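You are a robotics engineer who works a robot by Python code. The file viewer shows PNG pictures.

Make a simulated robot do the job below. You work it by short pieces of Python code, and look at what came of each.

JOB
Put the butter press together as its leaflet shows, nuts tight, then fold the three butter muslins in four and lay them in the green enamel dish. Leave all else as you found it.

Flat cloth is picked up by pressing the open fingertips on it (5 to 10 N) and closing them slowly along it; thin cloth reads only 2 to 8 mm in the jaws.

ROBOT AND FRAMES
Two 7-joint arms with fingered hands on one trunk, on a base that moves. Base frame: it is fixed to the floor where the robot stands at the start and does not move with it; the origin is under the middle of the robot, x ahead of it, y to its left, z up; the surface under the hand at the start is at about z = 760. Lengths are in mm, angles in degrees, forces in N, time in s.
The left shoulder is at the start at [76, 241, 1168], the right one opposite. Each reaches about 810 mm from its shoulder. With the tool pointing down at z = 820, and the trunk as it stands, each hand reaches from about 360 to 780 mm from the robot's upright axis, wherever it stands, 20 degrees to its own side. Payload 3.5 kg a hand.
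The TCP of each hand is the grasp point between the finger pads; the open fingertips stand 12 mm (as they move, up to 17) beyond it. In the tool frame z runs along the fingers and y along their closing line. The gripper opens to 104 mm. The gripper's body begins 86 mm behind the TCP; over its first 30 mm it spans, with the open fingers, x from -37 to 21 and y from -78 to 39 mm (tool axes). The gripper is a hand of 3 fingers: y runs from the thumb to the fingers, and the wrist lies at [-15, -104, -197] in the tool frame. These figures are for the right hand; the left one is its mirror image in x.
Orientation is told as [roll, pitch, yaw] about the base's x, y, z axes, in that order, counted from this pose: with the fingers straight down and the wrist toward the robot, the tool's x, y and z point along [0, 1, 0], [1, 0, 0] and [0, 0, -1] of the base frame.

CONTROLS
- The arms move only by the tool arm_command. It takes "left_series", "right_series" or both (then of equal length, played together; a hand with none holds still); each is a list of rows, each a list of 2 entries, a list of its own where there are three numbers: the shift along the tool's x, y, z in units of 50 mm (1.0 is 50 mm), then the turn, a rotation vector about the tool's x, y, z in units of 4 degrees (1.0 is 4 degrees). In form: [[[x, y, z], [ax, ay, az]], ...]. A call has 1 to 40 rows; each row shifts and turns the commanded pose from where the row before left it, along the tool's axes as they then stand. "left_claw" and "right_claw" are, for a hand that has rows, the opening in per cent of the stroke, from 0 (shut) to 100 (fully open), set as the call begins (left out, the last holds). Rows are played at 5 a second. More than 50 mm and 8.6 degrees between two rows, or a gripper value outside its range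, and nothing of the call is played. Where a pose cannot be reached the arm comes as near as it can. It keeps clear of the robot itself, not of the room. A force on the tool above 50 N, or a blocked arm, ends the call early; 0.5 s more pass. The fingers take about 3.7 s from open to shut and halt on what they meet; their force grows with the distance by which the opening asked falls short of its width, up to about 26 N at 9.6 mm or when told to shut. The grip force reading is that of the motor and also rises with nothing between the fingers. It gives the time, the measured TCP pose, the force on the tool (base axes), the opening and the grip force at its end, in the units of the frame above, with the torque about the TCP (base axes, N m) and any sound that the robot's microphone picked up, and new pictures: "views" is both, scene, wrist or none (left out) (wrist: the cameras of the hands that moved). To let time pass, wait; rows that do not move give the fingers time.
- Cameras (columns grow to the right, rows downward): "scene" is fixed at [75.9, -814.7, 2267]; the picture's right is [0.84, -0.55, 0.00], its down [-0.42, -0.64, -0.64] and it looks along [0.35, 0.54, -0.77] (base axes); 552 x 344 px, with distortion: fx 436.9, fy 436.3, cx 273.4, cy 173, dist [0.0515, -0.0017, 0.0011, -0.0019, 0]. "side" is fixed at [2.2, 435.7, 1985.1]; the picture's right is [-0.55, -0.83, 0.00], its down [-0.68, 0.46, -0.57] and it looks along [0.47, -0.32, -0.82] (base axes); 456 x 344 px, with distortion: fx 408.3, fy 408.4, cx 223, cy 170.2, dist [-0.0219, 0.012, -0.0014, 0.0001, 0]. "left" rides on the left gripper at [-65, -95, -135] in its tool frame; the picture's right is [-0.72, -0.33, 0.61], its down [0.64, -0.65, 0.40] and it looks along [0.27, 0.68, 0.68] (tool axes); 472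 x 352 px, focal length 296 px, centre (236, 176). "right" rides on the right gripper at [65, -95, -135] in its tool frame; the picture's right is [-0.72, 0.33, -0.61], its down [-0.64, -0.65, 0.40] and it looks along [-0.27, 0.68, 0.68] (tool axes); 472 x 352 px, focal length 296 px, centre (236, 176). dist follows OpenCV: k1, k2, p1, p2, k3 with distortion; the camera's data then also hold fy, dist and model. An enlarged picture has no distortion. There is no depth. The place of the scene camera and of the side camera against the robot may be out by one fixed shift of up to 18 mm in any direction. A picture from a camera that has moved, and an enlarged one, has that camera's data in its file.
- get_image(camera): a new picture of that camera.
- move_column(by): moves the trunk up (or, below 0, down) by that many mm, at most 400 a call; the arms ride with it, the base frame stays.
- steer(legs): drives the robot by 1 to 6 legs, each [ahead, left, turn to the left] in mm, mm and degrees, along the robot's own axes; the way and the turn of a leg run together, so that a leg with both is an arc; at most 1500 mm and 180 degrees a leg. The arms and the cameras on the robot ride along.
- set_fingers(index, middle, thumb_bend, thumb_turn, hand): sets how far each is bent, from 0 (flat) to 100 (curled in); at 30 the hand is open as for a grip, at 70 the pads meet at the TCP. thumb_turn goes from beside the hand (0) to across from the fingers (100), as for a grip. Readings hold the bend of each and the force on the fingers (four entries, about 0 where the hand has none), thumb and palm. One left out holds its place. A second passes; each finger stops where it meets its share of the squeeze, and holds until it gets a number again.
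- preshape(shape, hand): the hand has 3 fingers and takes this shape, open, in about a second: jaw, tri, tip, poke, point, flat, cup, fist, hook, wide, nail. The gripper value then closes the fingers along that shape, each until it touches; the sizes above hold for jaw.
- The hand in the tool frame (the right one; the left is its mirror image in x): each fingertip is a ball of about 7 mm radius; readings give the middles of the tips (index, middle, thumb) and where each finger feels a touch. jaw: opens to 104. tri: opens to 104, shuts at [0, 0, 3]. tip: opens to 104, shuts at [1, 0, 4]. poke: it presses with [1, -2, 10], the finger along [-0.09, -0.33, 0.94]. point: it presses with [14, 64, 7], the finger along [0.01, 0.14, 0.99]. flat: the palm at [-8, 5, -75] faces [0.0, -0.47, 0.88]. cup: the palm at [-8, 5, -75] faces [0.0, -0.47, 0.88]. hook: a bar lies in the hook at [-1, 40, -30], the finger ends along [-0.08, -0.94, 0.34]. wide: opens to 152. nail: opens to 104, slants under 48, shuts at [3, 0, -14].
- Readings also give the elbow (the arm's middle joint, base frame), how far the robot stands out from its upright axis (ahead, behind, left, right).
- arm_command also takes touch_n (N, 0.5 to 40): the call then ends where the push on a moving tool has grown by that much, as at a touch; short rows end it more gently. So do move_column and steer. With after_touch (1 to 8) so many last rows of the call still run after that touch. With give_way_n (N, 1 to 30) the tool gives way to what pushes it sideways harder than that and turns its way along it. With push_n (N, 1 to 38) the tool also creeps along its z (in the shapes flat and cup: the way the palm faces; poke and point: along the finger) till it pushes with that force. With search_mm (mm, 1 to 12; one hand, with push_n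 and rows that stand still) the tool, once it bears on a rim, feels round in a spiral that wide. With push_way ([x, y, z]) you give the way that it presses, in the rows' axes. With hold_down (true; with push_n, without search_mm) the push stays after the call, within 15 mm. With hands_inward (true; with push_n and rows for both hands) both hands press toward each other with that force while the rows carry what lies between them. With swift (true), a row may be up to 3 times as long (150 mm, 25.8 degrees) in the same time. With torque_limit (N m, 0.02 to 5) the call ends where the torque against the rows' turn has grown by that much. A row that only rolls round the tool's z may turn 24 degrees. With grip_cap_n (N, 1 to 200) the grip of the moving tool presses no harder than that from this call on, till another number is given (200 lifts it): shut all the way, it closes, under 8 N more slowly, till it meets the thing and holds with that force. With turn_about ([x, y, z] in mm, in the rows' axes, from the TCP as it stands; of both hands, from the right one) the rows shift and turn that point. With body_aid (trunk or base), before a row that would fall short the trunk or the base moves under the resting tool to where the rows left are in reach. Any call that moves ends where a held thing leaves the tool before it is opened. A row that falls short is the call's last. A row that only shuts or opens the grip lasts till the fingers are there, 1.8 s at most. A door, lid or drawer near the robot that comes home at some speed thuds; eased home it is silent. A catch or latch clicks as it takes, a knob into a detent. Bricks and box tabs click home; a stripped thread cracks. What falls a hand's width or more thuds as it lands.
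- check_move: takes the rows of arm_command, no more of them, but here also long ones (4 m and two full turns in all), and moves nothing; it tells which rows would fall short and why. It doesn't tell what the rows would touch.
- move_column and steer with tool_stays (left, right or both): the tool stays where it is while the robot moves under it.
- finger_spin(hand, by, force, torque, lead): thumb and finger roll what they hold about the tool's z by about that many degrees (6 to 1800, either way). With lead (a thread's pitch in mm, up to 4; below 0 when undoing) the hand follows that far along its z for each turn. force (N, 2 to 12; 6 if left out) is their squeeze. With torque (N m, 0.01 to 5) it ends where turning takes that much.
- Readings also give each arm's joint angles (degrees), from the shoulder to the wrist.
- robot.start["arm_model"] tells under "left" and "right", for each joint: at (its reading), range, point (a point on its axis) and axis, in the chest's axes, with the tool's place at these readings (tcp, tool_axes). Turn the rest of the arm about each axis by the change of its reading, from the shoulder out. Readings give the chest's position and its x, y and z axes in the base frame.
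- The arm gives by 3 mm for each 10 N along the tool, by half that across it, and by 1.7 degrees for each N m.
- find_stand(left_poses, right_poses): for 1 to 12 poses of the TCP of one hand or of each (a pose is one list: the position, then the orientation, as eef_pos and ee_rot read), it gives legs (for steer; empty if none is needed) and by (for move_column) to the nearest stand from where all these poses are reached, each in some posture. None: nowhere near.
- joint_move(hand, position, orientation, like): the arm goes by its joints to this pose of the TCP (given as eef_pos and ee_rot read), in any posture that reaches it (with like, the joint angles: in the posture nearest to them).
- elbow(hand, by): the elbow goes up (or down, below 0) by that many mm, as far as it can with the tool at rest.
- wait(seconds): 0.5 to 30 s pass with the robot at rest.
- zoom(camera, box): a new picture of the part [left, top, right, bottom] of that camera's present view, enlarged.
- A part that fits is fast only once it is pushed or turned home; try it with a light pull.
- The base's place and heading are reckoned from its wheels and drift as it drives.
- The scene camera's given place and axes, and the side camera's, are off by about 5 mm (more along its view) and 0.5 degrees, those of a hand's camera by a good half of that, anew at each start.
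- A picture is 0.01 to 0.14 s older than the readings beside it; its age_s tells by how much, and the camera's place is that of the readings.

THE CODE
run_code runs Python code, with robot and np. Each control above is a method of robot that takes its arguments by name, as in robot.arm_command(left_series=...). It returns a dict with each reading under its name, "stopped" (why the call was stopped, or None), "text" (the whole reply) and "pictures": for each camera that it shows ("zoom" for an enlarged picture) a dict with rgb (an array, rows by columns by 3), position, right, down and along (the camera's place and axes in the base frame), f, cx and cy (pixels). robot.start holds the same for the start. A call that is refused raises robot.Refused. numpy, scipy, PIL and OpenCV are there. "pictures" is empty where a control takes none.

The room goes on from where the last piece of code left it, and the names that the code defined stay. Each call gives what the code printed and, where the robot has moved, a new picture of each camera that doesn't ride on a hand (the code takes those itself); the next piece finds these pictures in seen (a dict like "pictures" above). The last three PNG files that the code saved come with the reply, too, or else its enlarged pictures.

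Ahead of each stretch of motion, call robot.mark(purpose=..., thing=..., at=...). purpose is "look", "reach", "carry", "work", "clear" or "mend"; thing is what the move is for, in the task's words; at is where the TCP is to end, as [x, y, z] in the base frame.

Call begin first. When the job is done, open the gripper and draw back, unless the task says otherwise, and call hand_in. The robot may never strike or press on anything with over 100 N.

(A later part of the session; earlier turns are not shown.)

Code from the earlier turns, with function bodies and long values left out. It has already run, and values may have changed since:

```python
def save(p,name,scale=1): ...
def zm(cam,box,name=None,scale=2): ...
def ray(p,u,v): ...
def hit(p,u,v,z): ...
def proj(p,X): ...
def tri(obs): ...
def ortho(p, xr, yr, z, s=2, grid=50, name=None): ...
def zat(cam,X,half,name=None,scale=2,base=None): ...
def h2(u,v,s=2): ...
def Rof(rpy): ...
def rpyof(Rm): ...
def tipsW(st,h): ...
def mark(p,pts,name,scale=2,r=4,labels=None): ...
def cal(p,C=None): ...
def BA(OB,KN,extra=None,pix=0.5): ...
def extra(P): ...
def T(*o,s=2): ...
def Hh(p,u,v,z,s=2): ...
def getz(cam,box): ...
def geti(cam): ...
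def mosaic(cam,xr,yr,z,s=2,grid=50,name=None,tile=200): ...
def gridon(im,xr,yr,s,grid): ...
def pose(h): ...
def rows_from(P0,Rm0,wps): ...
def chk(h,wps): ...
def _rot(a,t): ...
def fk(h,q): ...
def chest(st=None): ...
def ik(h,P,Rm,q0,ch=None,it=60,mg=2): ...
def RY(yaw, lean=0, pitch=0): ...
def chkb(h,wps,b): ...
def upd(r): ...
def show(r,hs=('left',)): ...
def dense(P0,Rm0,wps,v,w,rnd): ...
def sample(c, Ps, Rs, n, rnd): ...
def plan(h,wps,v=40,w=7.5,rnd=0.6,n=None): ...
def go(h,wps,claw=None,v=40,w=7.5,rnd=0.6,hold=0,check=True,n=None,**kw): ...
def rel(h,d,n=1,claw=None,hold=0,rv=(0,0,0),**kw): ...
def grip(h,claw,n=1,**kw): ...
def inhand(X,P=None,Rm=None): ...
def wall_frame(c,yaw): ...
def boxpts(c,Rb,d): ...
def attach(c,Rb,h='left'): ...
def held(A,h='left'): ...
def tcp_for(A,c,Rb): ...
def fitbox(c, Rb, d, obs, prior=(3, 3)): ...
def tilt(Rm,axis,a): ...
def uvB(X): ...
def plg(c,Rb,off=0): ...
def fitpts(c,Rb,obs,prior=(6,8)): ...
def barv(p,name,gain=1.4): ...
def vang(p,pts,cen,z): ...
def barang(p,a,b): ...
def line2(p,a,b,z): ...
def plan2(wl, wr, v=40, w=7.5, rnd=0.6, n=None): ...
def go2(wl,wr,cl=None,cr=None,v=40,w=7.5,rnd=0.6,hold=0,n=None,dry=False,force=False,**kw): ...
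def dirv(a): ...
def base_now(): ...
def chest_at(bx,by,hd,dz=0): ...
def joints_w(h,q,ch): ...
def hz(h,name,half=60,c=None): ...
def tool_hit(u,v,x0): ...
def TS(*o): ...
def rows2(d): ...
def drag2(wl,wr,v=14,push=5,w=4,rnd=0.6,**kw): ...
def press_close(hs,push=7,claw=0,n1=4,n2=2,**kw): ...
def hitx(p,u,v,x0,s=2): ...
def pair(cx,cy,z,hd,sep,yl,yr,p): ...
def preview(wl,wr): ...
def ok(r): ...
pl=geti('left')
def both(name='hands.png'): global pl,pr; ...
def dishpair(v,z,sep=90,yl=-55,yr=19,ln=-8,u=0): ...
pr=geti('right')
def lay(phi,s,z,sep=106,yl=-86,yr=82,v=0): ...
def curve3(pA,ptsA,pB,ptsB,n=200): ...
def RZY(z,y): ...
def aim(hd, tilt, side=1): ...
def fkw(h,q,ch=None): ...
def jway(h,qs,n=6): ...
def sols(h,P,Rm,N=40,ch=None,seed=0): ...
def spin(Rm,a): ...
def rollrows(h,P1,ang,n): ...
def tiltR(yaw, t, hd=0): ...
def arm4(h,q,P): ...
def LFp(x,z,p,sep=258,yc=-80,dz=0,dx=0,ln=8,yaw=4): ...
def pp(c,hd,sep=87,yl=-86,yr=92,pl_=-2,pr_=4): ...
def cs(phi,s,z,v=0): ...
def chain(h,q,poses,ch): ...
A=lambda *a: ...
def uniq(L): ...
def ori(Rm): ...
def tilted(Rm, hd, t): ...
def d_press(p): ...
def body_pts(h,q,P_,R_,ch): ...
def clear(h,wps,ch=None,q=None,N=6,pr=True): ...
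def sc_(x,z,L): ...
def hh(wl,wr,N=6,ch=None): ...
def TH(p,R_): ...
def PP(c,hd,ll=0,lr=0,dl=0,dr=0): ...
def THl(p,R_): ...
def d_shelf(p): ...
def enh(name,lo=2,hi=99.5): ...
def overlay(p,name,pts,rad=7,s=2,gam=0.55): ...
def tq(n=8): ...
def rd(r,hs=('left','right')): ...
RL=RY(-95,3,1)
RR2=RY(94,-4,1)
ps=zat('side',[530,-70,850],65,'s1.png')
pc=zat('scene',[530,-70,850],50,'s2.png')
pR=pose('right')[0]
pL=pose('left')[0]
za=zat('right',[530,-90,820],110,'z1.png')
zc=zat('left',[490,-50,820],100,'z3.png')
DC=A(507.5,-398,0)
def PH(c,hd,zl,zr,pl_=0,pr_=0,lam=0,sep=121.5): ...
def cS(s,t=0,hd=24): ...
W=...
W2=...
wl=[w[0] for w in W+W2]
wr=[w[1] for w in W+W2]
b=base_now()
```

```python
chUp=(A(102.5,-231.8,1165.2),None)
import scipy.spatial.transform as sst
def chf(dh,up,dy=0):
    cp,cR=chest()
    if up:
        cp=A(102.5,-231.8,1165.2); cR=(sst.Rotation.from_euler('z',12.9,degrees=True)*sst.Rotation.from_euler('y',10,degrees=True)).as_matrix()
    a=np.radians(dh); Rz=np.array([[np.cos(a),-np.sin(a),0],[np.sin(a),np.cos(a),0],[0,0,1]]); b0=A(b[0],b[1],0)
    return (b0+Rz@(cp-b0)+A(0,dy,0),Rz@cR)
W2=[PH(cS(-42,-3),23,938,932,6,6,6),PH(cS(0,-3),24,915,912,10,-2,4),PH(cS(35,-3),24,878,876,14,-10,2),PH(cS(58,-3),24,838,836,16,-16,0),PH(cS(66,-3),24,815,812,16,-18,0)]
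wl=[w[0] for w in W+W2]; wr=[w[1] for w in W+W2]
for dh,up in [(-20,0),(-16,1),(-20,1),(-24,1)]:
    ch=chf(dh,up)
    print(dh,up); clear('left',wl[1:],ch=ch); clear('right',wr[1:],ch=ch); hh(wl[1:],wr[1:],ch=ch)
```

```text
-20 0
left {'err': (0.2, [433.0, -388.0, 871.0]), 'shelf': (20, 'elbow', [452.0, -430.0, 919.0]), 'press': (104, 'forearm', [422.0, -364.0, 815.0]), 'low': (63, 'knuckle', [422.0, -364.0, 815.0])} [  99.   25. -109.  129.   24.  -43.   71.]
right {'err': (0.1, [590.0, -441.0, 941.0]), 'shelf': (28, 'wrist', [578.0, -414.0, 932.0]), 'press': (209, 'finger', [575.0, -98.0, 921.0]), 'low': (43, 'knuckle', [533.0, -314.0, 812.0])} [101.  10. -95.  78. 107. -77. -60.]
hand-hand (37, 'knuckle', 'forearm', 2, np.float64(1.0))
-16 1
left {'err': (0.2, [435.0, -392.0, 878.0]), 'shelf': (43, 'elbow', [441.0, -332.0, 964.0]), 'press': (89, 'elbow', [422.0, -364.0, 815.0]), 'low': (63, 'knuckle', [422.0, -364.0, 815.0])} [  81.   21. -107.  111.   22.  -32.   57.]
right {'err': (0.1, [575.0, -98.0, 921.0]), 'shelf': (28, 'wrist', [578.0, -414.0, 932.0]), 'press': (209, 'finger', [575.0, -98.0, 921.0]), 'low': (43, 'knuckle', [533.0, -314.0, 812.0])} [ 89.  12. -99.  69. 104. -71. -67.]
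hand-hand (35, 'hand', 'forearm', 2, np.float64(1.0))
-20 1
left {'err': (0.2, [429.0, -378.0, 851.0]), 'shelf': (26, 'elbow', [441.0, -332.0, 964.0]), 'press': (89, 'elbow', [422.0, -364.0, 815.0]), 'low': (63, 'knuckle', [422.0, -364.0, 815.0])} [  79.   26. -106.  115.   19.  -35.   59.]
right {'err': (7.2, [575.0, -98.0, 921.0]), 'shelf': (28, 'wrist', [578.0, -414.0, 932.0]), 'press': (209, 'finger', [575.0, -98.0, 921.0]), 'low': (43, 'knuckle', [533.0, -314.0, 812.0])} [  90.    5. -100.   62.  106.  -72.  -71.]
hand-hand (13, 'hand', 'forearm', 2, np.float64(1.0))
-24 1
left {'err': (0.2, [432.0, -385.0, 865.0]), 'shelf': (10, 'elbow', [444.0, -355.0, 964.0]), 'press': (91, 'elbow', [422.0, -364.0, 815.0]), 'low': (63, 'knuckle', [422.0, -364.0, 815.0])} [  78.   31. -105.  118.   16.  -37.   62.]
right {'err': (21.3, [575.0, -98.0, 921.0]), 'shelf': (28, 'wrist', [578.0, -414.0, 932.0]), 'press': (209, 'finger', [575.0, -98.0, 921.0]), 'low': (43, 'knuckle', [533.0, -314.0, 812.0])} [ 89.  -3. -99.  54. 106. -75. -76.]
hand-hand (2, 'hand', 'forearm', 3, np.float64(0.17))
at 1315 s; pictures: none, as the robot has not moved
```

```python
def chm(dh,f):
    cp=(1-f)*A(130.3,-225.7,1086.1)+f*A(102.5,-231.8,1165.2); cR=(sst.Rotation.from_euler('z',12.9,degrees=True)*sst.Rotation.from_euler('y',14-4*f,degrees=True)).as_matrix()
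    a=np.radians(dh); Rz=np.array([[np.cos(a),-np.sin(a),0],[np.sin(a),np.cos(a),0],[0,0,1]]); b0=A(b[0],b[1],0)
    return (b0+Rz@(cp-b0),Rz@cR)
Wa=[PH((505,-130),4,915,910,0,6,5),PH((490,-195),8,915,903,-2,14,9)]
Wb=[PH((490,-195),8,963,951,-2,14,9),PH((495,-290),13,964,950,-2,17,10),PH((508,-375),18,964,950,-2,18,10),PH(cS(-85,-3),22,958,945,0,16,10)]
clear('left',[w[0] for w in Wa]); clear('right',[w[1] for w in Wa]); hh([w[0] for w in Wa],[w[1] for w in Wa])
wl=[w[0] for w in Wb+W2]; wr=[w[1] for w in Wb+W2]
for dh,f in [(-16,0.6),(-14,0.6),(-18,0.6)]:
    ch=chm(dh,f); print(dh,f); clear('left',wl,ch=ch); clear('right',wr,ch=ch); hh(wl,wr,ch=ch)
```

```text
left {'err': (0.0, [430.0, -203.0, 915.0]), 'shelf': (49, 'wrist', [456.0, -84.0, 915.0]), 'press': (110, 'thumb', [456.0, -84.0, 915.0]), 'low': (198, 'knuckle', [430.0, -203.0, 915.0])} [ 124.   22. -103.  119.  102.  -41.   -7.]
right {'err': (0.0, [550.0, -187.0, 903.0]), 'shelf': (39, 'wrist', [578.0, -83.0, 914.0]), 'press': (200, 'finger', [578.0, -83.0, 914.0]), 'low': (168, 'hand', [550.0, -187.0, 903.0])} [102.  45. -89. 105. 116. -45. -43.]
hand-hand (51, 'hand', 'hand', 0, np.float64(0.17))
-16 0.6
left {'err': (0.2, [426.0, -371.0, 838.0]), 'shelf': (38, 'elbow', [445.0, -364.0, 964.0]), 'press': (88, 'elbow', [422.0, -364.0, 815.0]), 'low': (63, 'knuckle', [422.0, -364.0, 815.0])} [  88.   21. -108.  117.   24.  -36.   61.]
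right {'err': (0.1, [570.0, -112.0, 927.0]), 'shelf': (28, 'wrist', [550.0, -187.0, 951.0]), 'press': (206, 'finger', [575.0, -93.0, 921.0]), 'low': (43, 'knuckle', [533.0, -314.0, 812.0])} [ 94.  15. -98.  76. 104. -73. -63.]
hand-hand (41, 'hand', 'forearm', 3, np.float64(1.0))
-14 0.6
left {'err': (0.2, [426.0, -371.0, 838.0]), 'shelf': (44, 'wrist', [454.0, -96.0, 923.0]), 'press': (89, 'elbow', [422.0, -364.0, 815.0]), 'low': (63, 'knuckle', [422.0, -364.0, 815.0])} [  89.   18. -108.  115.   25.  -35.   61.]
right {'err': (0.1, [575.0, -93.0, 921.0]), 'shelf': (28, 'wrist', [550.0, -187.0, 951.0]), 'press': (206, 'finger', [575.0, -93.0, 921.0]), 'low': (43, 'knuckle', [533.0, -314.0, 812.0])} [ 94.  18. -98.  79. 104. -72. -61.]
hand-hand (45, 'hand', 'forearm', 3, np.float64(1.0))
-18 0.6
left {'err': (0.2, [429.0, -378.0, 851.0]), 'shelf': (29, 'elbow', [445.0, -364.0, 964.0]), 'press': (89, 'elbow', [422.0, -364.0, 815.0]), 'low': (63, 'knuckle', [422.0, -364.0, 815.0])} [  87.   23. -107.  119.   22.  -37.   62.]
right {'err': (0.1, [584.0, -427.0, 936.0]), 'shelf': (28, 'wrist', [550.0, -187.0, 951.0]), 'press': (206, 'finger', [575.0, -93.0, 921.0]), 'low': (43, 'knuckle', [533.0, -314.0, 812.0])} [ 94.  11. -98.  73. 105. -74. -64.]
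hand-hand (36, 'hand', 'forearm', 3, np.float64(1.0))
at 1315 s; pictures: none, as the robot has not moved
```

```python
robot.mark(purpose='carry',thing='blue butter muslin',at=[430,-203,963])
r=go2([w[0] for w in Wa],[w[1] for w in Wa],v=20)
if not r['stopped']:
    r=robot.move_column(by=48); upd(r); rd(r); print(r['stopped'],r['left_elbow'],r['right_elbow'])
    if not r['stopped']:
        r=robot.steer(legs=[[0,0,-15]],tool_stays='both'); upd(r); rd(r); print(r['stopped'],r['left_elbow'],r['right_elbow'],base_now(),chest())
both()
wl=[w[0] for w in Wb[1:]+W2]; wr=[w[1] for w in Wb[1:]+W2]
clear('left',wl); clear('right',wr); hh(wl,wr)
go2(wl,wr,v=24,dry=True)
```

```text
t 1317.6 stopped: None
left pos [429.1, -203.4, 914.1] rot [5.7, 1.9, -86.8] F [-0.1, 0.4, -0.3] T [-0.05, -0.04, 0.01] gap 9.4 gf 12.0 tips [[-5.9, 8.1, 2.9], [10.7, 9.5, 2.0], [-0.9, -5.9, 1.1]] ff [0.0, 0.0, 0.0, 0.1, 0.0, 0.0] q [124.7, 21.7, -103.4, 118.9, 102.9, -40.8, -7.5]
right pos [549.7, -187.2, 903.1] rot [-4.8, -13.6, 103.1] F [0.7, 0.1, 0.2] T [-0.04, 0.08, 0.09] gap 0.4 gf 11.8 tips [[4.7, 4.8, 3.1], [-11.1, 2.9, 4.0], [1.1, -10.2, 3.6]] ff [0.0, 0.0, 0.1, 0.1, 0.0, 0.1] q [102.2, 44.6, -89.0, 105.3, 115.6, -45.2, -42.0]
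left joints allow a turn about the tool's z of: [170.0, -170.0] | right joints allow a turn about the tool's z of: [20.0, -150.0]
elbows [347.0, 158.0, 1175.0] [475.0, -590.0, 1071.0]
left [429.5, -203.2, 961.2] [5.9, 2.3, -86.9] [-0.4, 0.6, -0.4] [-0.07, -0.07, 0.04] 9.4 12.2 [[-5.9, 8.1, 2.9], [10.7, 9.5, 2.0], [-0.9, -5.9, 1.1]] None
right [550.1, -186.9, 950.5] [-5.1, -13.9, 103.1] [0.1, -0.5, -0.6] [0.12, 0.03, 0.02] 0.2 12.0 [[4.7, 4.8, 3.1], [-11.1, 2.9, 4.0], [1.1, -10.2, 3.6]] None
None [343.0, 154.0, 1096.0] [449.0, -559.0, 1019.0]
left [429.7, -202.9, 962.6] [6.0, 2.1, -87.0] [-0.2, 0.1, 0.1] [0.02, -0.07, 0.0] 9.4 12.1 [[-5.9, 8.1, 2.9], [10.7, 9.5, 2.0], [-0.9, -5.9, 1.1]] None
right [550.2, -186.4, 951.0] [-5.0, -13.7, 103.3] [-0.5, -0.4, -0.6] [0.09, -0.03, -0.04] 0.2 12.3 [[4.7, 4.8, 3.1], [-11.1, 2.9, 4.0], [1.1, -10.2, 3.6]] None
None [391.0, 164.0, 1095.0] [407.0, -531.0, 1030.0] [  45.7 -243.8   -2.3] (array([ 114.6, -247.2, 1134.3]), array([[ 1. ,  0. ,  0.2],
       [-0. ,  1. , -0. ],
       [-0.2, -0. ,  1. ]]))
left {'err': (0.2, [433.0, -388.0, 871.0]), 'shelf': (74, 'wrist', [431.0, -220.0, 963.0]), 'press': (1, 'elbow', [422.0, -364.0, 815.0]), 'low': (63, 'knuckle', [422.0, -364.0, 815.0])} [ 68.  22. -88. 116.  34. -45.  34.]
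right {'err': (0.1, [584.0, -427.0, 936.0]), 'shelf': (28, 'wrist', [578.0, -414.0, 932.0]), 'press': (257, 'finger', [551.0, -201.0, 951.0]), 'low': (43, 'knuckle', [533.0, -314.0, 812.0])} [ 77.  14. -71.  77.  83. -90. -61.]
hand-hand (24, 'knuckle', 'forearm', 2, np.float64(1.0))
ok 25 rows
at 1323 s; pictures: scene, side, hands.png
```

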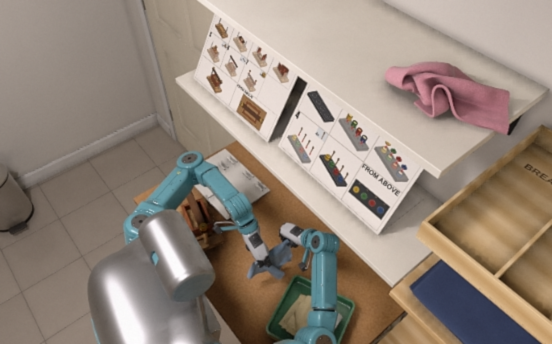

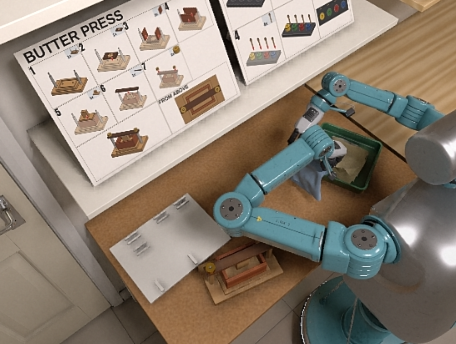

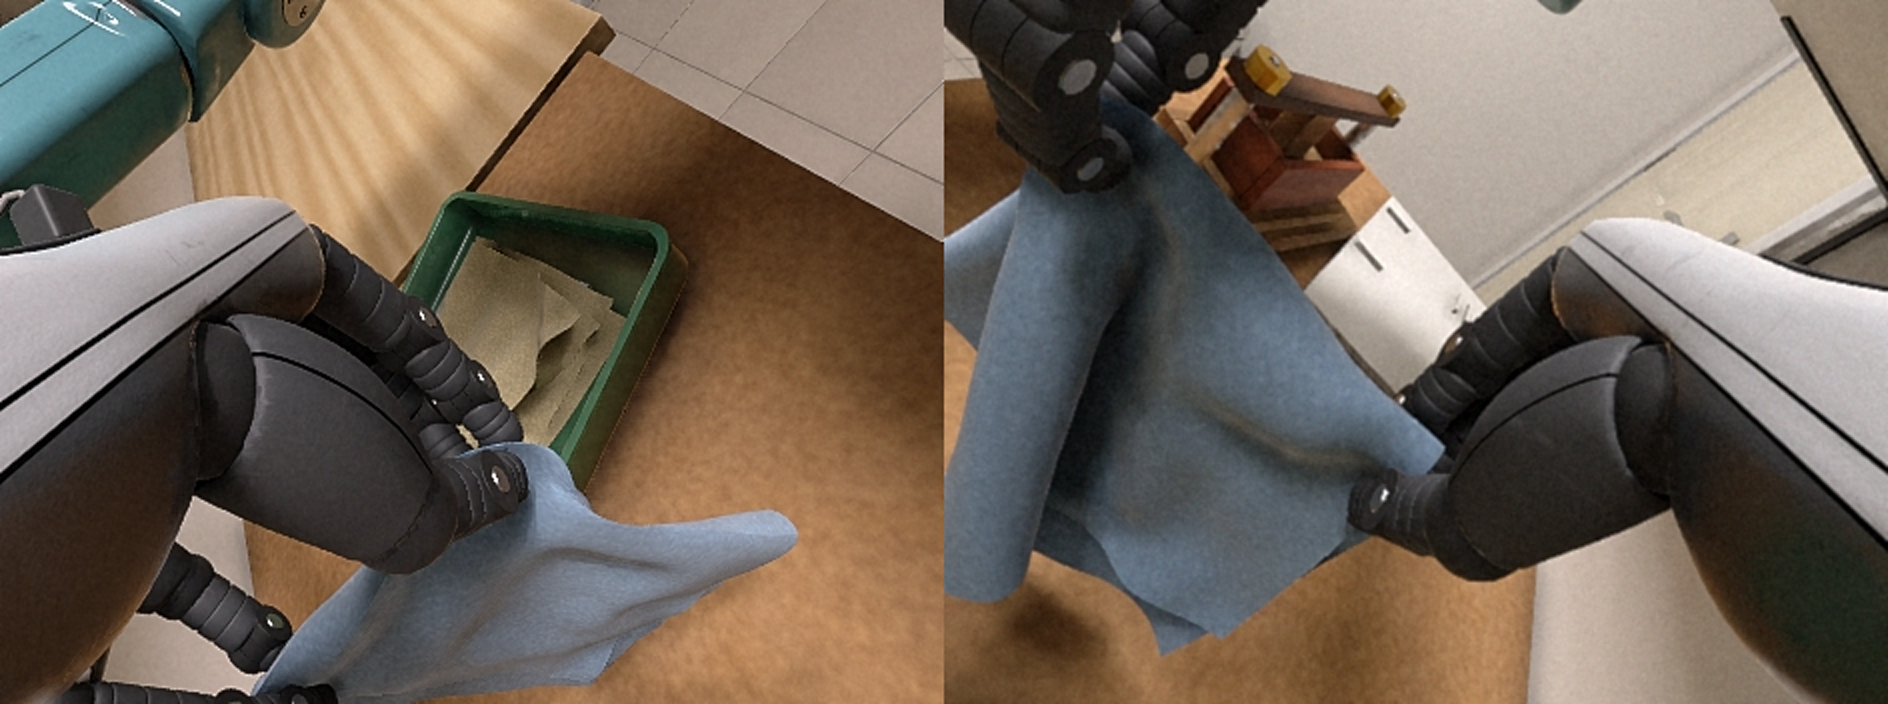

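```python
ps=zat('side',[480,-190,870],50,'s1.png'); ps['cam']='side'
pc=zat('scene',[490,-200,880],45,'s2.png'); pc['cam']='scene'
zc=zat('left',[500,-170,850],95,'z3.png'); zc['cam']='left'
```

```text
at 1323 s; pictures: s1.png, s2.png, z3.png
```

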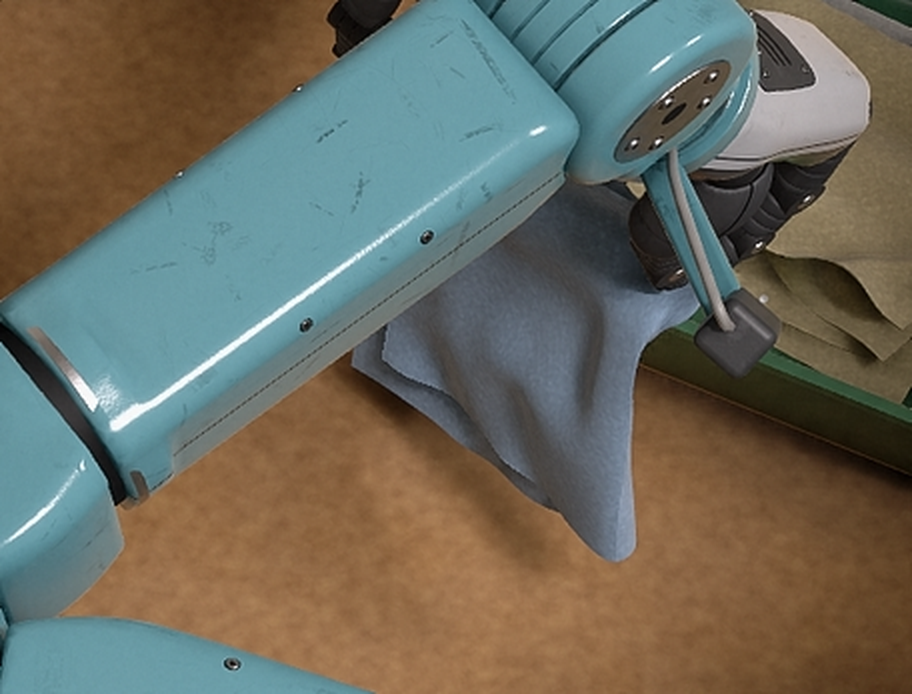

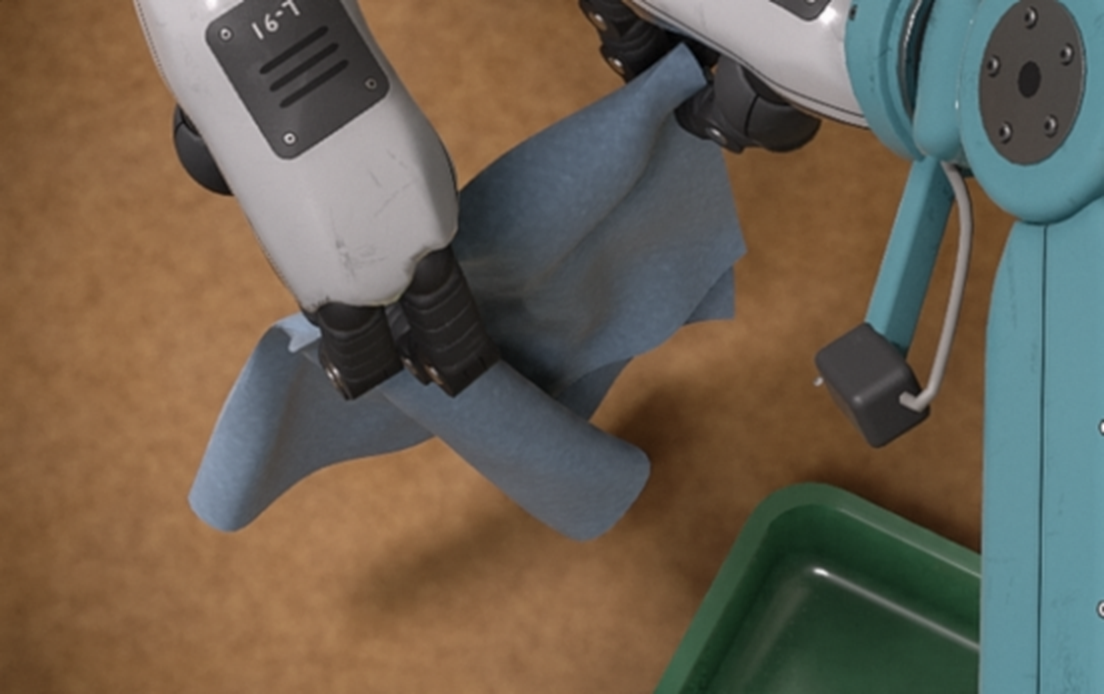

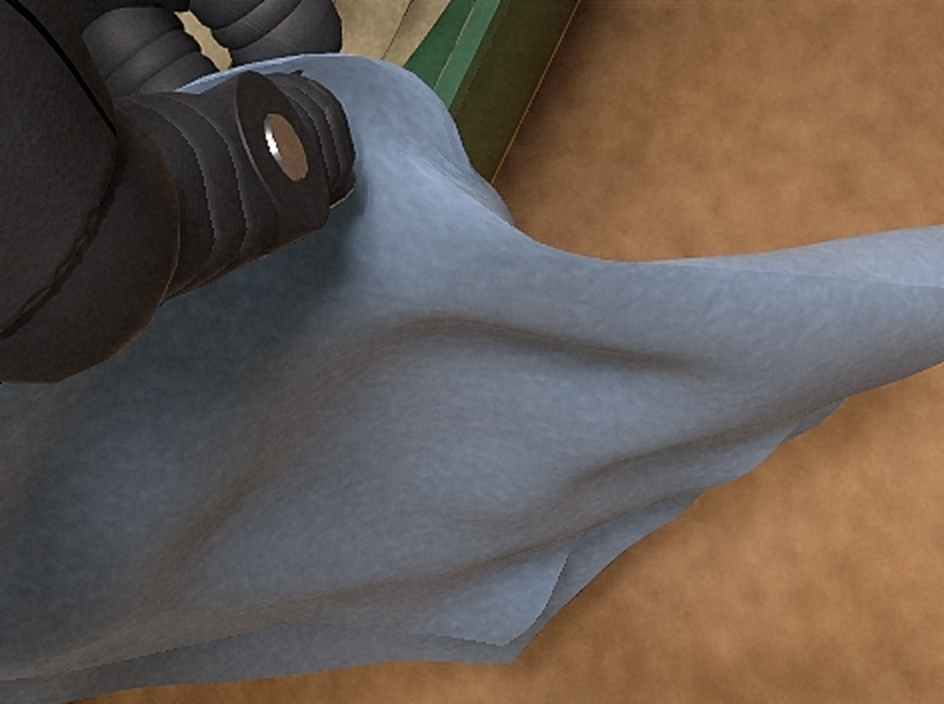

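```python
pR=pose('right')[0]; pL=pose('left')[0]
for n,o,ref in [('tubeL',((ps,622,560),(pc,215,525),(pl,795,540)),pL),('tubeRa',((pc,585,540),(pr,975-944,600)),pL),('tubeRb',((pc,648,470),(pr,1020-944,590)),pL),('TR',((pc,746,250),(pr,1220-944,638)),pR),('BR',((pc,734,319),(pr,1160-944,656)),pR),('TL',((ps,383,360),(zc,507,645)),pR),('BL',((ps,351,366),(zc,513,663)),pR)]:
    X=TS(*o); print(n,X,X[0]-ref,np.linalg.norm(X[0]-ref))
```

```text
tubeL (array([ 397.1, -179.3,  832.9]), array([3.4, 1.9, 4.7])) [ -32.6   23.6 -129.7] 135.80062591902885
tubeRa (array([ 504.6, -210.6,  760.2]), array([3.7, 3.7])) [  74.9   -7.7 -202.4] 215.95152233776912
tubeRb (array([ 510.1, -233.4,  841.1]), array([4.5, 4.5])) [  80.4  -30.5 -121.5] 148.85113368731862
TR (array([ 565.8, -205.1,  862.8]), array([0.5, 0.5])) [ 15.6 -18.7 -88.2] 91.50021857897393
BR (array([ 560.6, -208.3,  833. ]), array([1.1, 1.1])) [  10.4  -21.9 -118. ] 120.46480813914079
TL (array([ 514.3, -171.4,  821.7]), array([1.6, 1.6])) [ -35.9   15.  -129.3] 135.02703433016663
BL (array([ 529.8, -172.8,  796.7]), array([1.6, 1.6])) [ -20.4   13.6 -154.3] 156.2357513503231
at 1323 s; pictures: none, as the robot has not moved
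```

```python
Wb=[PH((492,-270),12,964,961,-2,22,9),PH((506,-370),18,964,962,-2,24,8),PH(cS(-85,0),22,958,960,0,24,6)]
W2=[PH(cS(-42,0),23,934,945,5,13,5),PH(cS(0,0),24,912,924,8,2,4),PH(cS(35,0),24,876,884,10,-8,2),PH(cS(58,0),24,838,841,10,-14,0),PH(cS(66,0),24,815,815,10,-16,0)]
wl=[w[0] for w in Wb]; wr=[w[1] for w in Wb]
a=clear('left',wl); b_=clear('right',wr); hh(wl,wr)
wl2=[w[0] for w in Wb+W2]; wr2=[w[1] for w in Wb+W2]
clear('left',wl2); clear('right',wr2); hh(wl2,wr2)
go2(wl,wr,v=24,dry=True)
```

```text
left {'err': (0.0, [486.0, -498.0, 958.0]), 'shelf': (63, 'wrist', [486.0, -498.0, 958.0]), 'press': (122, 'elbow', [430.0, -216.0, 963.0]), 'low': (201, 'knuckle', [486.0, -498.0, 958.0])} [ 96. -15. -79.  72.  69. -65.  16.]
right {'err': (0.0, [598.0, -453.0, 960.0]), 'shelf': (29, 'wrist', [550.0, -198.0, 953.0]), 'press': (256, 'finger', [550.0, -198.0, 953.0]), 'low': (145, 'elbow', [551.0, -257.0, 961.0])} [  88.   22.  -52.   32.  117. -113.  -98.]
hand-hand (14, 'hand', 'forearm', 2, np.float64(1.0))
left {'err': (0.2, [455.0, -429.0, 916.0]), 'shelf': (63, 'wrist', [486.0, -498.0, 958.0]), 'press': (21, 'elbow', [425.0, -362.0, 815.0]), 'low': (62, 'knuckle', [425.0, -362.0, 815.0])} [ 72.  19. -89. 114.  41. -50.  33.]
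right {'err': (0.1, [561.0, -368.0, 917.0]), 'shelf': (28, 'wrist', [563.0, -373.0, 924.0]), 'press': (256, 'finger', [550.0, -198.0, 953.0]), 'low': (47, 'knuckle', [536.0, -313.0, 815.0])} [ 79.  15. -74.  76.  87. -88. -62.]
hand-hand (14, 'hand', 'forearm', 2, np.float64(1.0))
ok 16 rows
at 1323 s; pictures: scene, side
```

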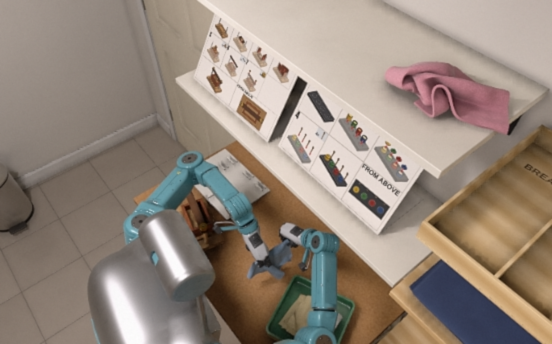

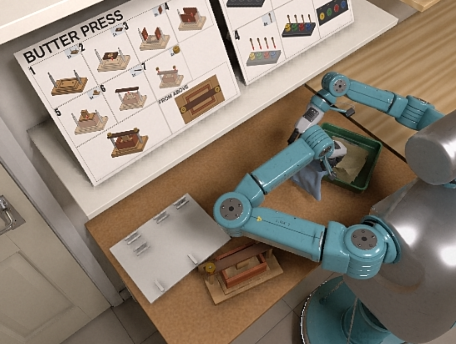

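```python
r=robot.elbow(hand='left',by=65); upd(r); print(r['stopped'],r['left_elbow'],r['left_eef_pos'])
r=robot.elbow(hand='right',by=55); upd(r); print(r['stopped'],r['right_elbow'],r['right_eef_pos'],r['right_finger_force'])
Wb=[PH((492,-270),12,964,961,-2,22,8),PH((508,-370),18,964,962,-2,24,6),PH(cS(-72,0),21,956,960,0,23,4)]
W2=[PH(cS(-38,0),23,934,945,5,14,4),PH(cS(0,0),24,912,924,8,2,3),PH(cS(35,0),24,876,884,10,-8,2),PH(cS(58,0),24,838,841,10,-14,0),PH(cS(66,0),24,815,815,10,-16,0)]
wl2=[w[0] for w in Wb+W2]; wr2=[w[1] for w in Wb+W2]
clear('left',wl2); clear('right',wr2); hh(wl2,wr2)
go2(wl2,wr2,v=24,dry=True)
```

```text
None [386.0, 171.0, 1159.0] [429.8, -203.1, 962.5]
None [416.0, -554.0, 1081.0] [550.1, -186.4, 950.9] 12.3
left {'err': (0.1, [428.0, -370.0, 838.0]), 'shelf': (40, 'elbow', [444.0, -353.0, 964.0]), 'press': (83, 'elbow', [425.0, -362.0, 815.0]), 'low': (62, 'knuckle', [425.0, -362.0, 815.0])} [  86.   18. -102.  114.   39.  -41.   47.]
right {'err': (0.1, [584.0, -420.0, 950.0]), 'shelf': (29, 'wrist', [563.0, -373.0, 924.0]), 'press': (256, 'finger', [550.0, -198.0, 953.0]), 'low': (47, 'knuckle', [536.0, -313.0, 815.0])} [ 87.  16. -87.  76.  98. -79. -63.]
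hand-hand (36, 'knuckle', 'forearm', 2, np.float64(1.0))
ok 24 rows
at 1325 s; pictures: scene, side
```

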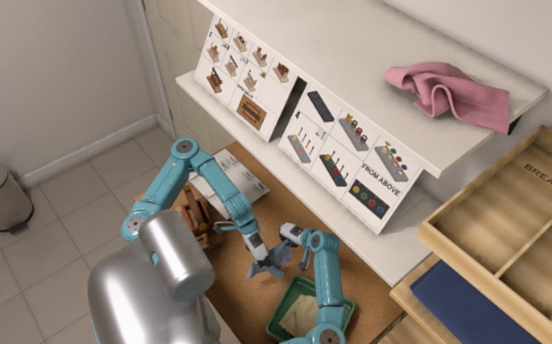

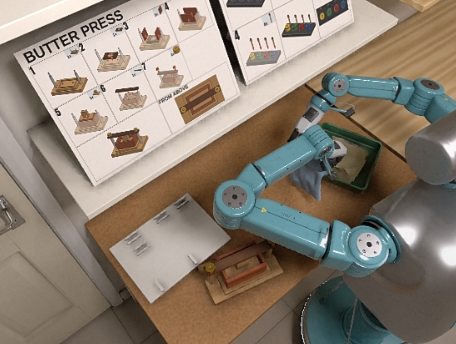

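```python
robot.mark(purpose='carry',thing='blue butter muslin',at=list(Wb[2][0][0]))
r=go2([w[0] for w in Wb[:2]],[w[1] for w in Wb[:2]],v=22)
a=clear('left',[Wb[2][0]]); b_=clear('right',[Wb[2][1]]); hh([Wb[2][0]],[Wb[2][1]])
print(a,b_)
both()
```

```text
t 1327.9 stopped: None
left pos [450.1, -388.8, 964.5] rot [3.0, 1.9, -77.1] F [-0.7, 0.6, 0.0] T [-0.05, -0.12, 0.07] gap 9.4 gf 11.7 tips [[-5.9, 8.1, 2.9], [10.7, 9.5, 2.0], [-0.9, -5.9, 1.1]] ff [0.0, 0.0, 0.1, 0.1, 0.0, 0.0] q [108.8, 6.8, -91.3, 102.7, 80.4, -56.5, 25.3]
right pos [566.2, -352.0, 962.0] rot [-2.1, -23.8, 113.0] F [0.4, 0.4, -0.3] T [-0.02, 0.06, 0.09] gap 0.2 gf 12.3 tips [[4.7, 4.8, 3.1], [-11.1, 2.9, 4.0], [1.1, -10.2, 3.6]] ff [0.0, 0.0, 0.1, 0.0, 0.1, 0.0] q [84.1, 28.8, -63.3, 65.6, 128.6, -87.8, -79.6]
left joints allow a turn about the tool's z of: [90.0, -100.0] | right joints allow a turn about the tool's z of: [260.0, -50.0]
elbows [444.0, -13.0, 1172.0] [388.0, -622.0, 1063.0]
left {'err': (0.0, [480.0, -486.0, 956.0]), 'shelf': (44, 'elbow', [455.0, -405.0, 963.0]), 'press': (211, 'elbow', [455.0, -405.0, 963.0]), 'low': (199, 'knuckle', [480.0, -486.0, 956.0])} [106. -11. -91.  76.  83. -54.  19.]
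right {'err': (0.0, [594.0, -442.0, 960.0]), 'shelf': (45, 'wrist', [571.0, -367.0, 962.0]), 'press': (410, 'finger', [571.0, -367.0, 962.0]), 'low': (208, 'knuckle', [594.0, -442.0, 960.0])} [  90.   25.  -65.   39.  128. -107.  -95.]
hand-hand (35, 'knuckle', 'forearm', 0, np.float64(1.0))
[105.6 -10.8 -90.9  76.2  82.6 -54.1  18.9] [  90.    25.3  -64.7   38.6  127.7 -107.1  -94.6]
at 1329 s; pictures: scene, side, hands.png
```

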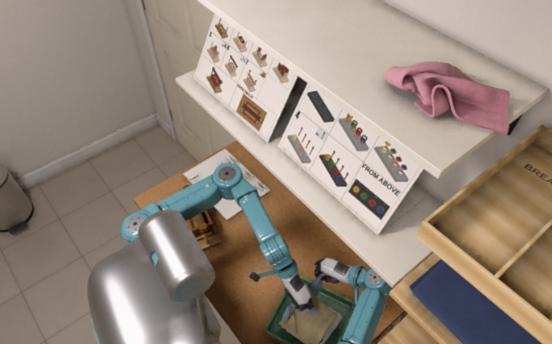

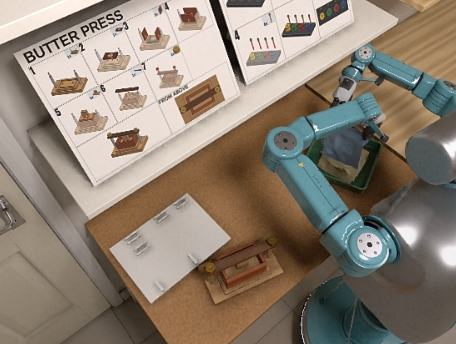

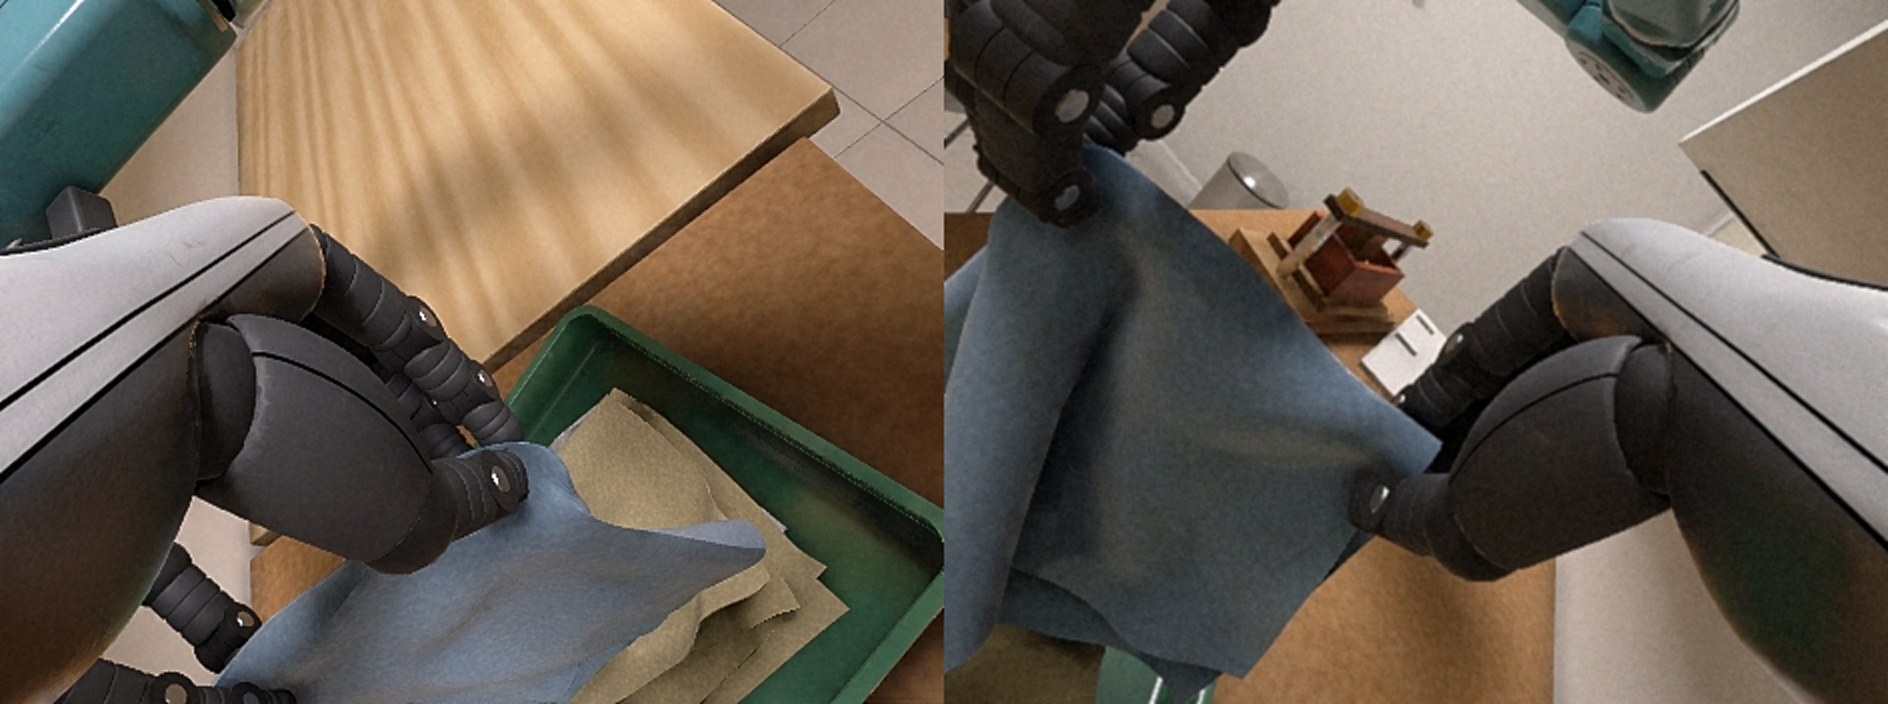

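```python
seq=[Wb[2]]
r=go2([w[0] for w in seq],[w[1] for w in seq],v=20)
seq=W2[:2]
clear('left',[w[0] for w in W2]); clear('right',[w[1] for w in W2]); hh([w[0] for w in W2],[w[1] for w in W2])
both()
ps=zat('side',[530,-440,860],50,'s1.png'); ps['cam']='side'
pc=zat('scene',[520,-440,860],52,'s2.png'); pc['cam']='scene'
```

```text
t 1330.6 stopped: None
left pos [480.0, -485.5, 956.4] rot [1.0, 0.2, -74.1] F [0.3, 1.1, 0.2] T [-0.1, 0.04, -0.01] gap 9.4 gf 11.6 tips [[-5.9, 8.1, 2.9], [10.7, 9.5, 2.0], [-0.9, -5.9, 1.1]] ff [0.1, 0.0, 0.1, 0.1, 0.1, 0.0] q [105.2, -11.0, -90.0, 75.9, 82.2, -55.2, 18.4]
right pos [593.1, -441.5, 960.0] rot [-0.1, -23.3, 115.1] F [-0.1, -0.3, -1.1] T [0.11, 0.05, -0.02] gap 0.2 gf 12.2 tips [[4.7, 4.8, 3.1], [-11.1, 2.9, 4.0], [1.1, -10.2, 3.6]] ff [0.1, 0.0, 0.1, 0.1, 0.0, 0.0] q [90.2, 25.5, -65.4, 38.8, 128.7, -106.9, -94.7]
left joints allow a turn about the tool's z of: [40.0, -50.0] | right joints allow a turn about the tool's z of: [250.0, -10.0]
elbows [430.0, -105.0, 1151.0] [401.0, -606.0, 1089.0]
left {'err': (0.1, [428.0, -370.0, 838.0]), 'shelf': (64, 'elbow', [465.0, -451.0, 930.0]), 'press': (80, 'elbow', [425.0, -362.0, 815.0]), 'low': (62, 'knuckle', [425.0, -362.0, 815.0])} [  85.   18. -102.  114.   39.  -41.   47.]
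right {'err': (0.1, [584.0, -420.0, 950.0]), 'shelf': (29, 'wrist', [563.0, -373.0, 924.0]), 'press': (292, 'knuckle', [536.0, -313.0, 815.0]), 'low': (47, 'knuckle', [536.0, -313.0, 815.0])} [ 87.  16. -87.  76.  97. -79. -63.]
hand-hand (42, 'knuckle', 'forearm', 0, np.float64(0.17))
at 1331 s; pictures: scene, side, hands.png, s1.png, s2.png
```

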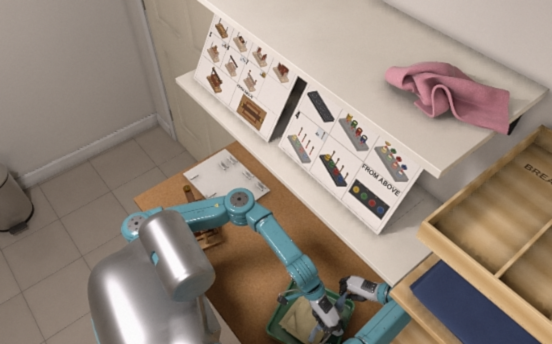

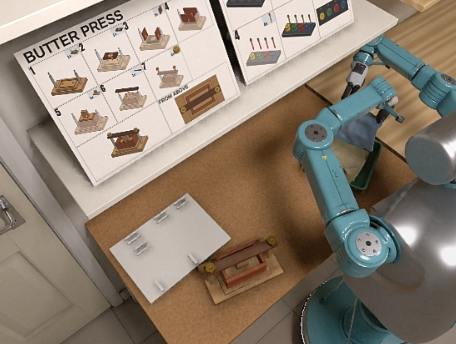

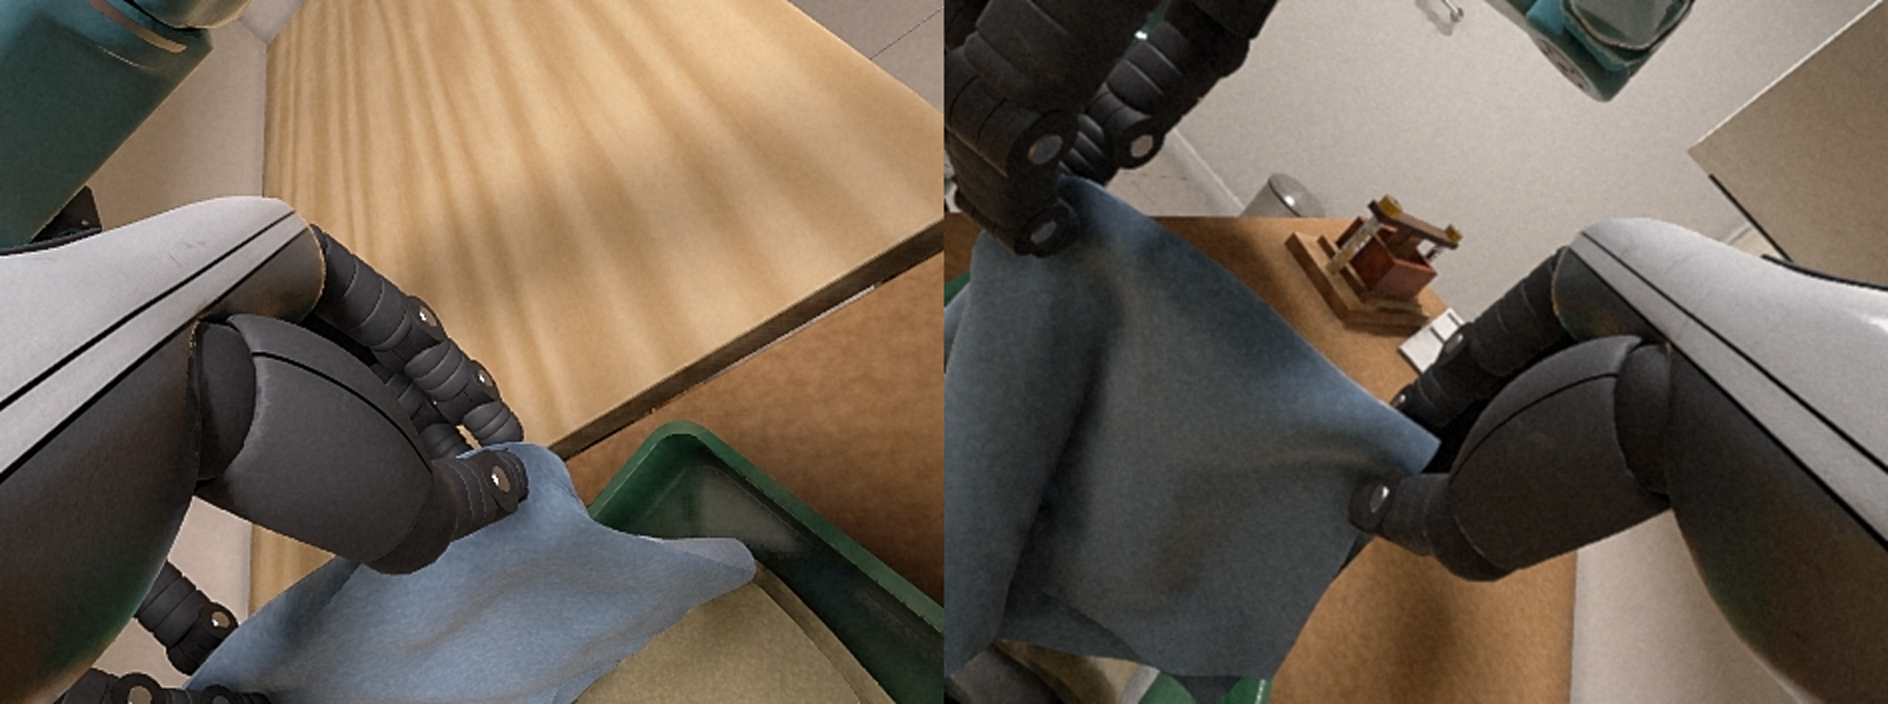

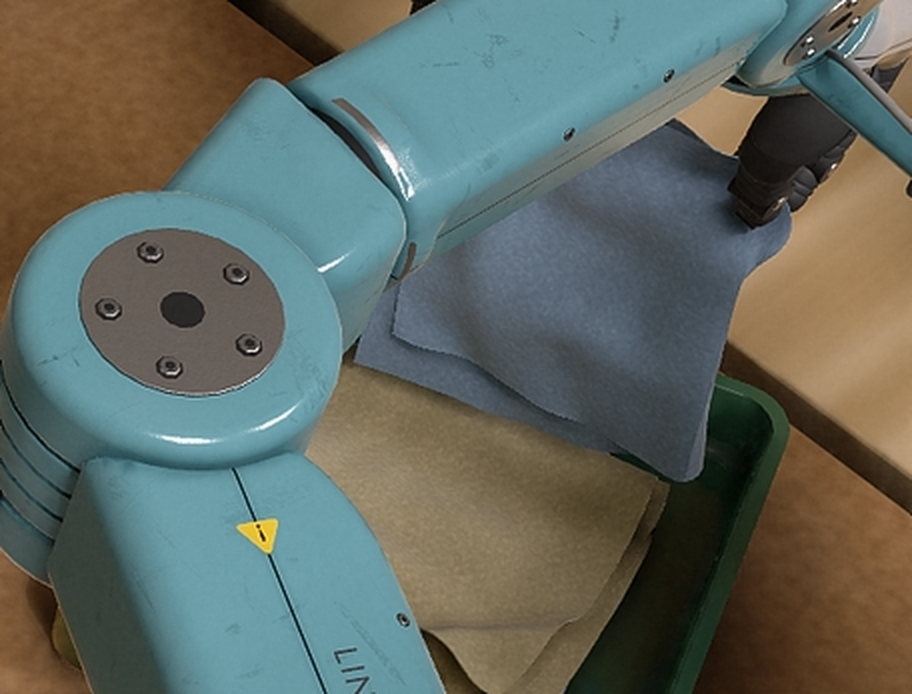

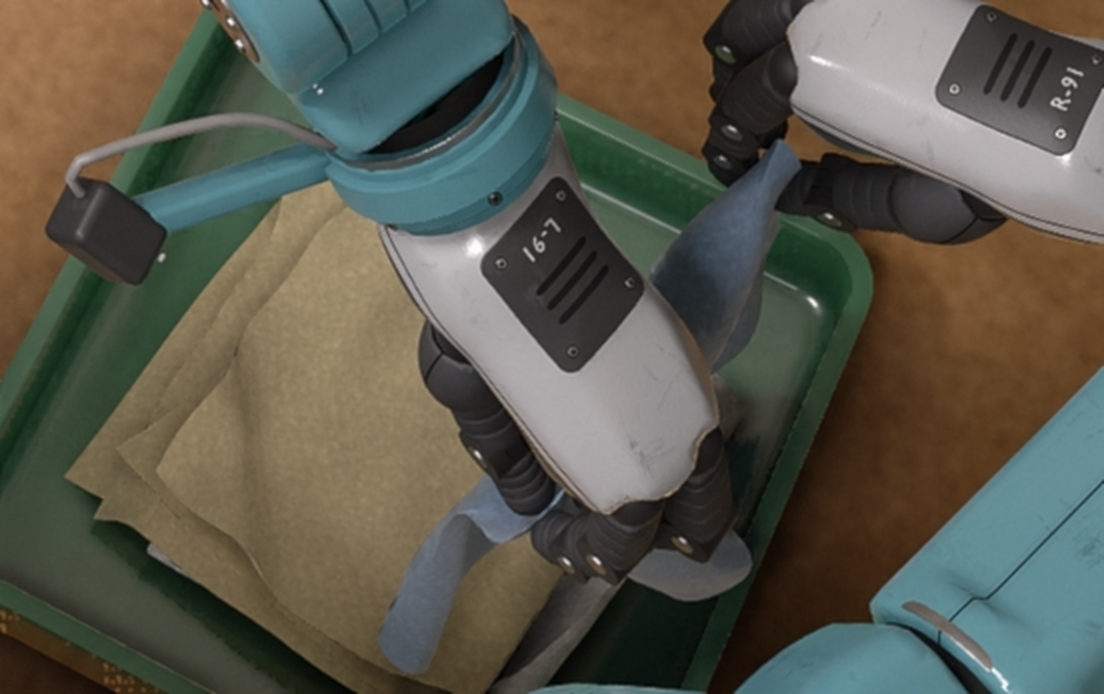

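```python
robot.mark(purpose='carry',thing='blue butter muslin',at=list(W2[-1][0][0]))
seq=W2[:2]
r=go2([w[0] for w in seq],[w[1] for w in seq],v=14)
both()
ps=zat('side',[520,-410,840],50,'s1.png'); ps['cam']='side'
pc=zat('scene',[520,-420,840],52,'s2.png'); pc['cam']='scene'
```

```text
t 1333.5 stopped: None
left pos [451.3, -423.4, 911.7] rot [-0.2, -8.1, -70.6] F [-0.5, -0.6, -0.3] T [0.09, -0.12, 0.07] gap 9.4 gf 12.5 tips [[-5.9, 8.1, 2.9], [10.7, 9.5, 2.0], [-0.9, -5.9, 1.1]] ff [0.1, 0.0, 0.1, 0.0, 0.1, 0.0] q [96.7, 6.2, -93.1, 104.2, 57.6, -49.9, 40.6]
right pos [563.6, -373.7, 923.4] rot [0.9, -2.1, 117.8] F [0.2, -0.4, -1.0] T [0.11, 0.09, 0.01] gap 0.2 gf 12.0 tips [[4.7, 4.8, 3.1], [-11.1, 2.9, 4.0], [1.1, -10.2, 3.6]] ff [0.1, 0.0, 0.0, 0.0, 0.0, 0.0] q [89.8, 27.1, -72.5, 70.0, 114.8, -90.5, -76.5]
left joints allow a turn about the tool's z of: [100.0, -100.0] | right joints allow a turn about the tool's z of: [90.0, -90.0]
elbows [445.0, -16.0, 1107.0] [397.0, -612.0, 1085.0]
at 1334 s; pictures: scene, side, hands.png, s1.png, s2.png
```

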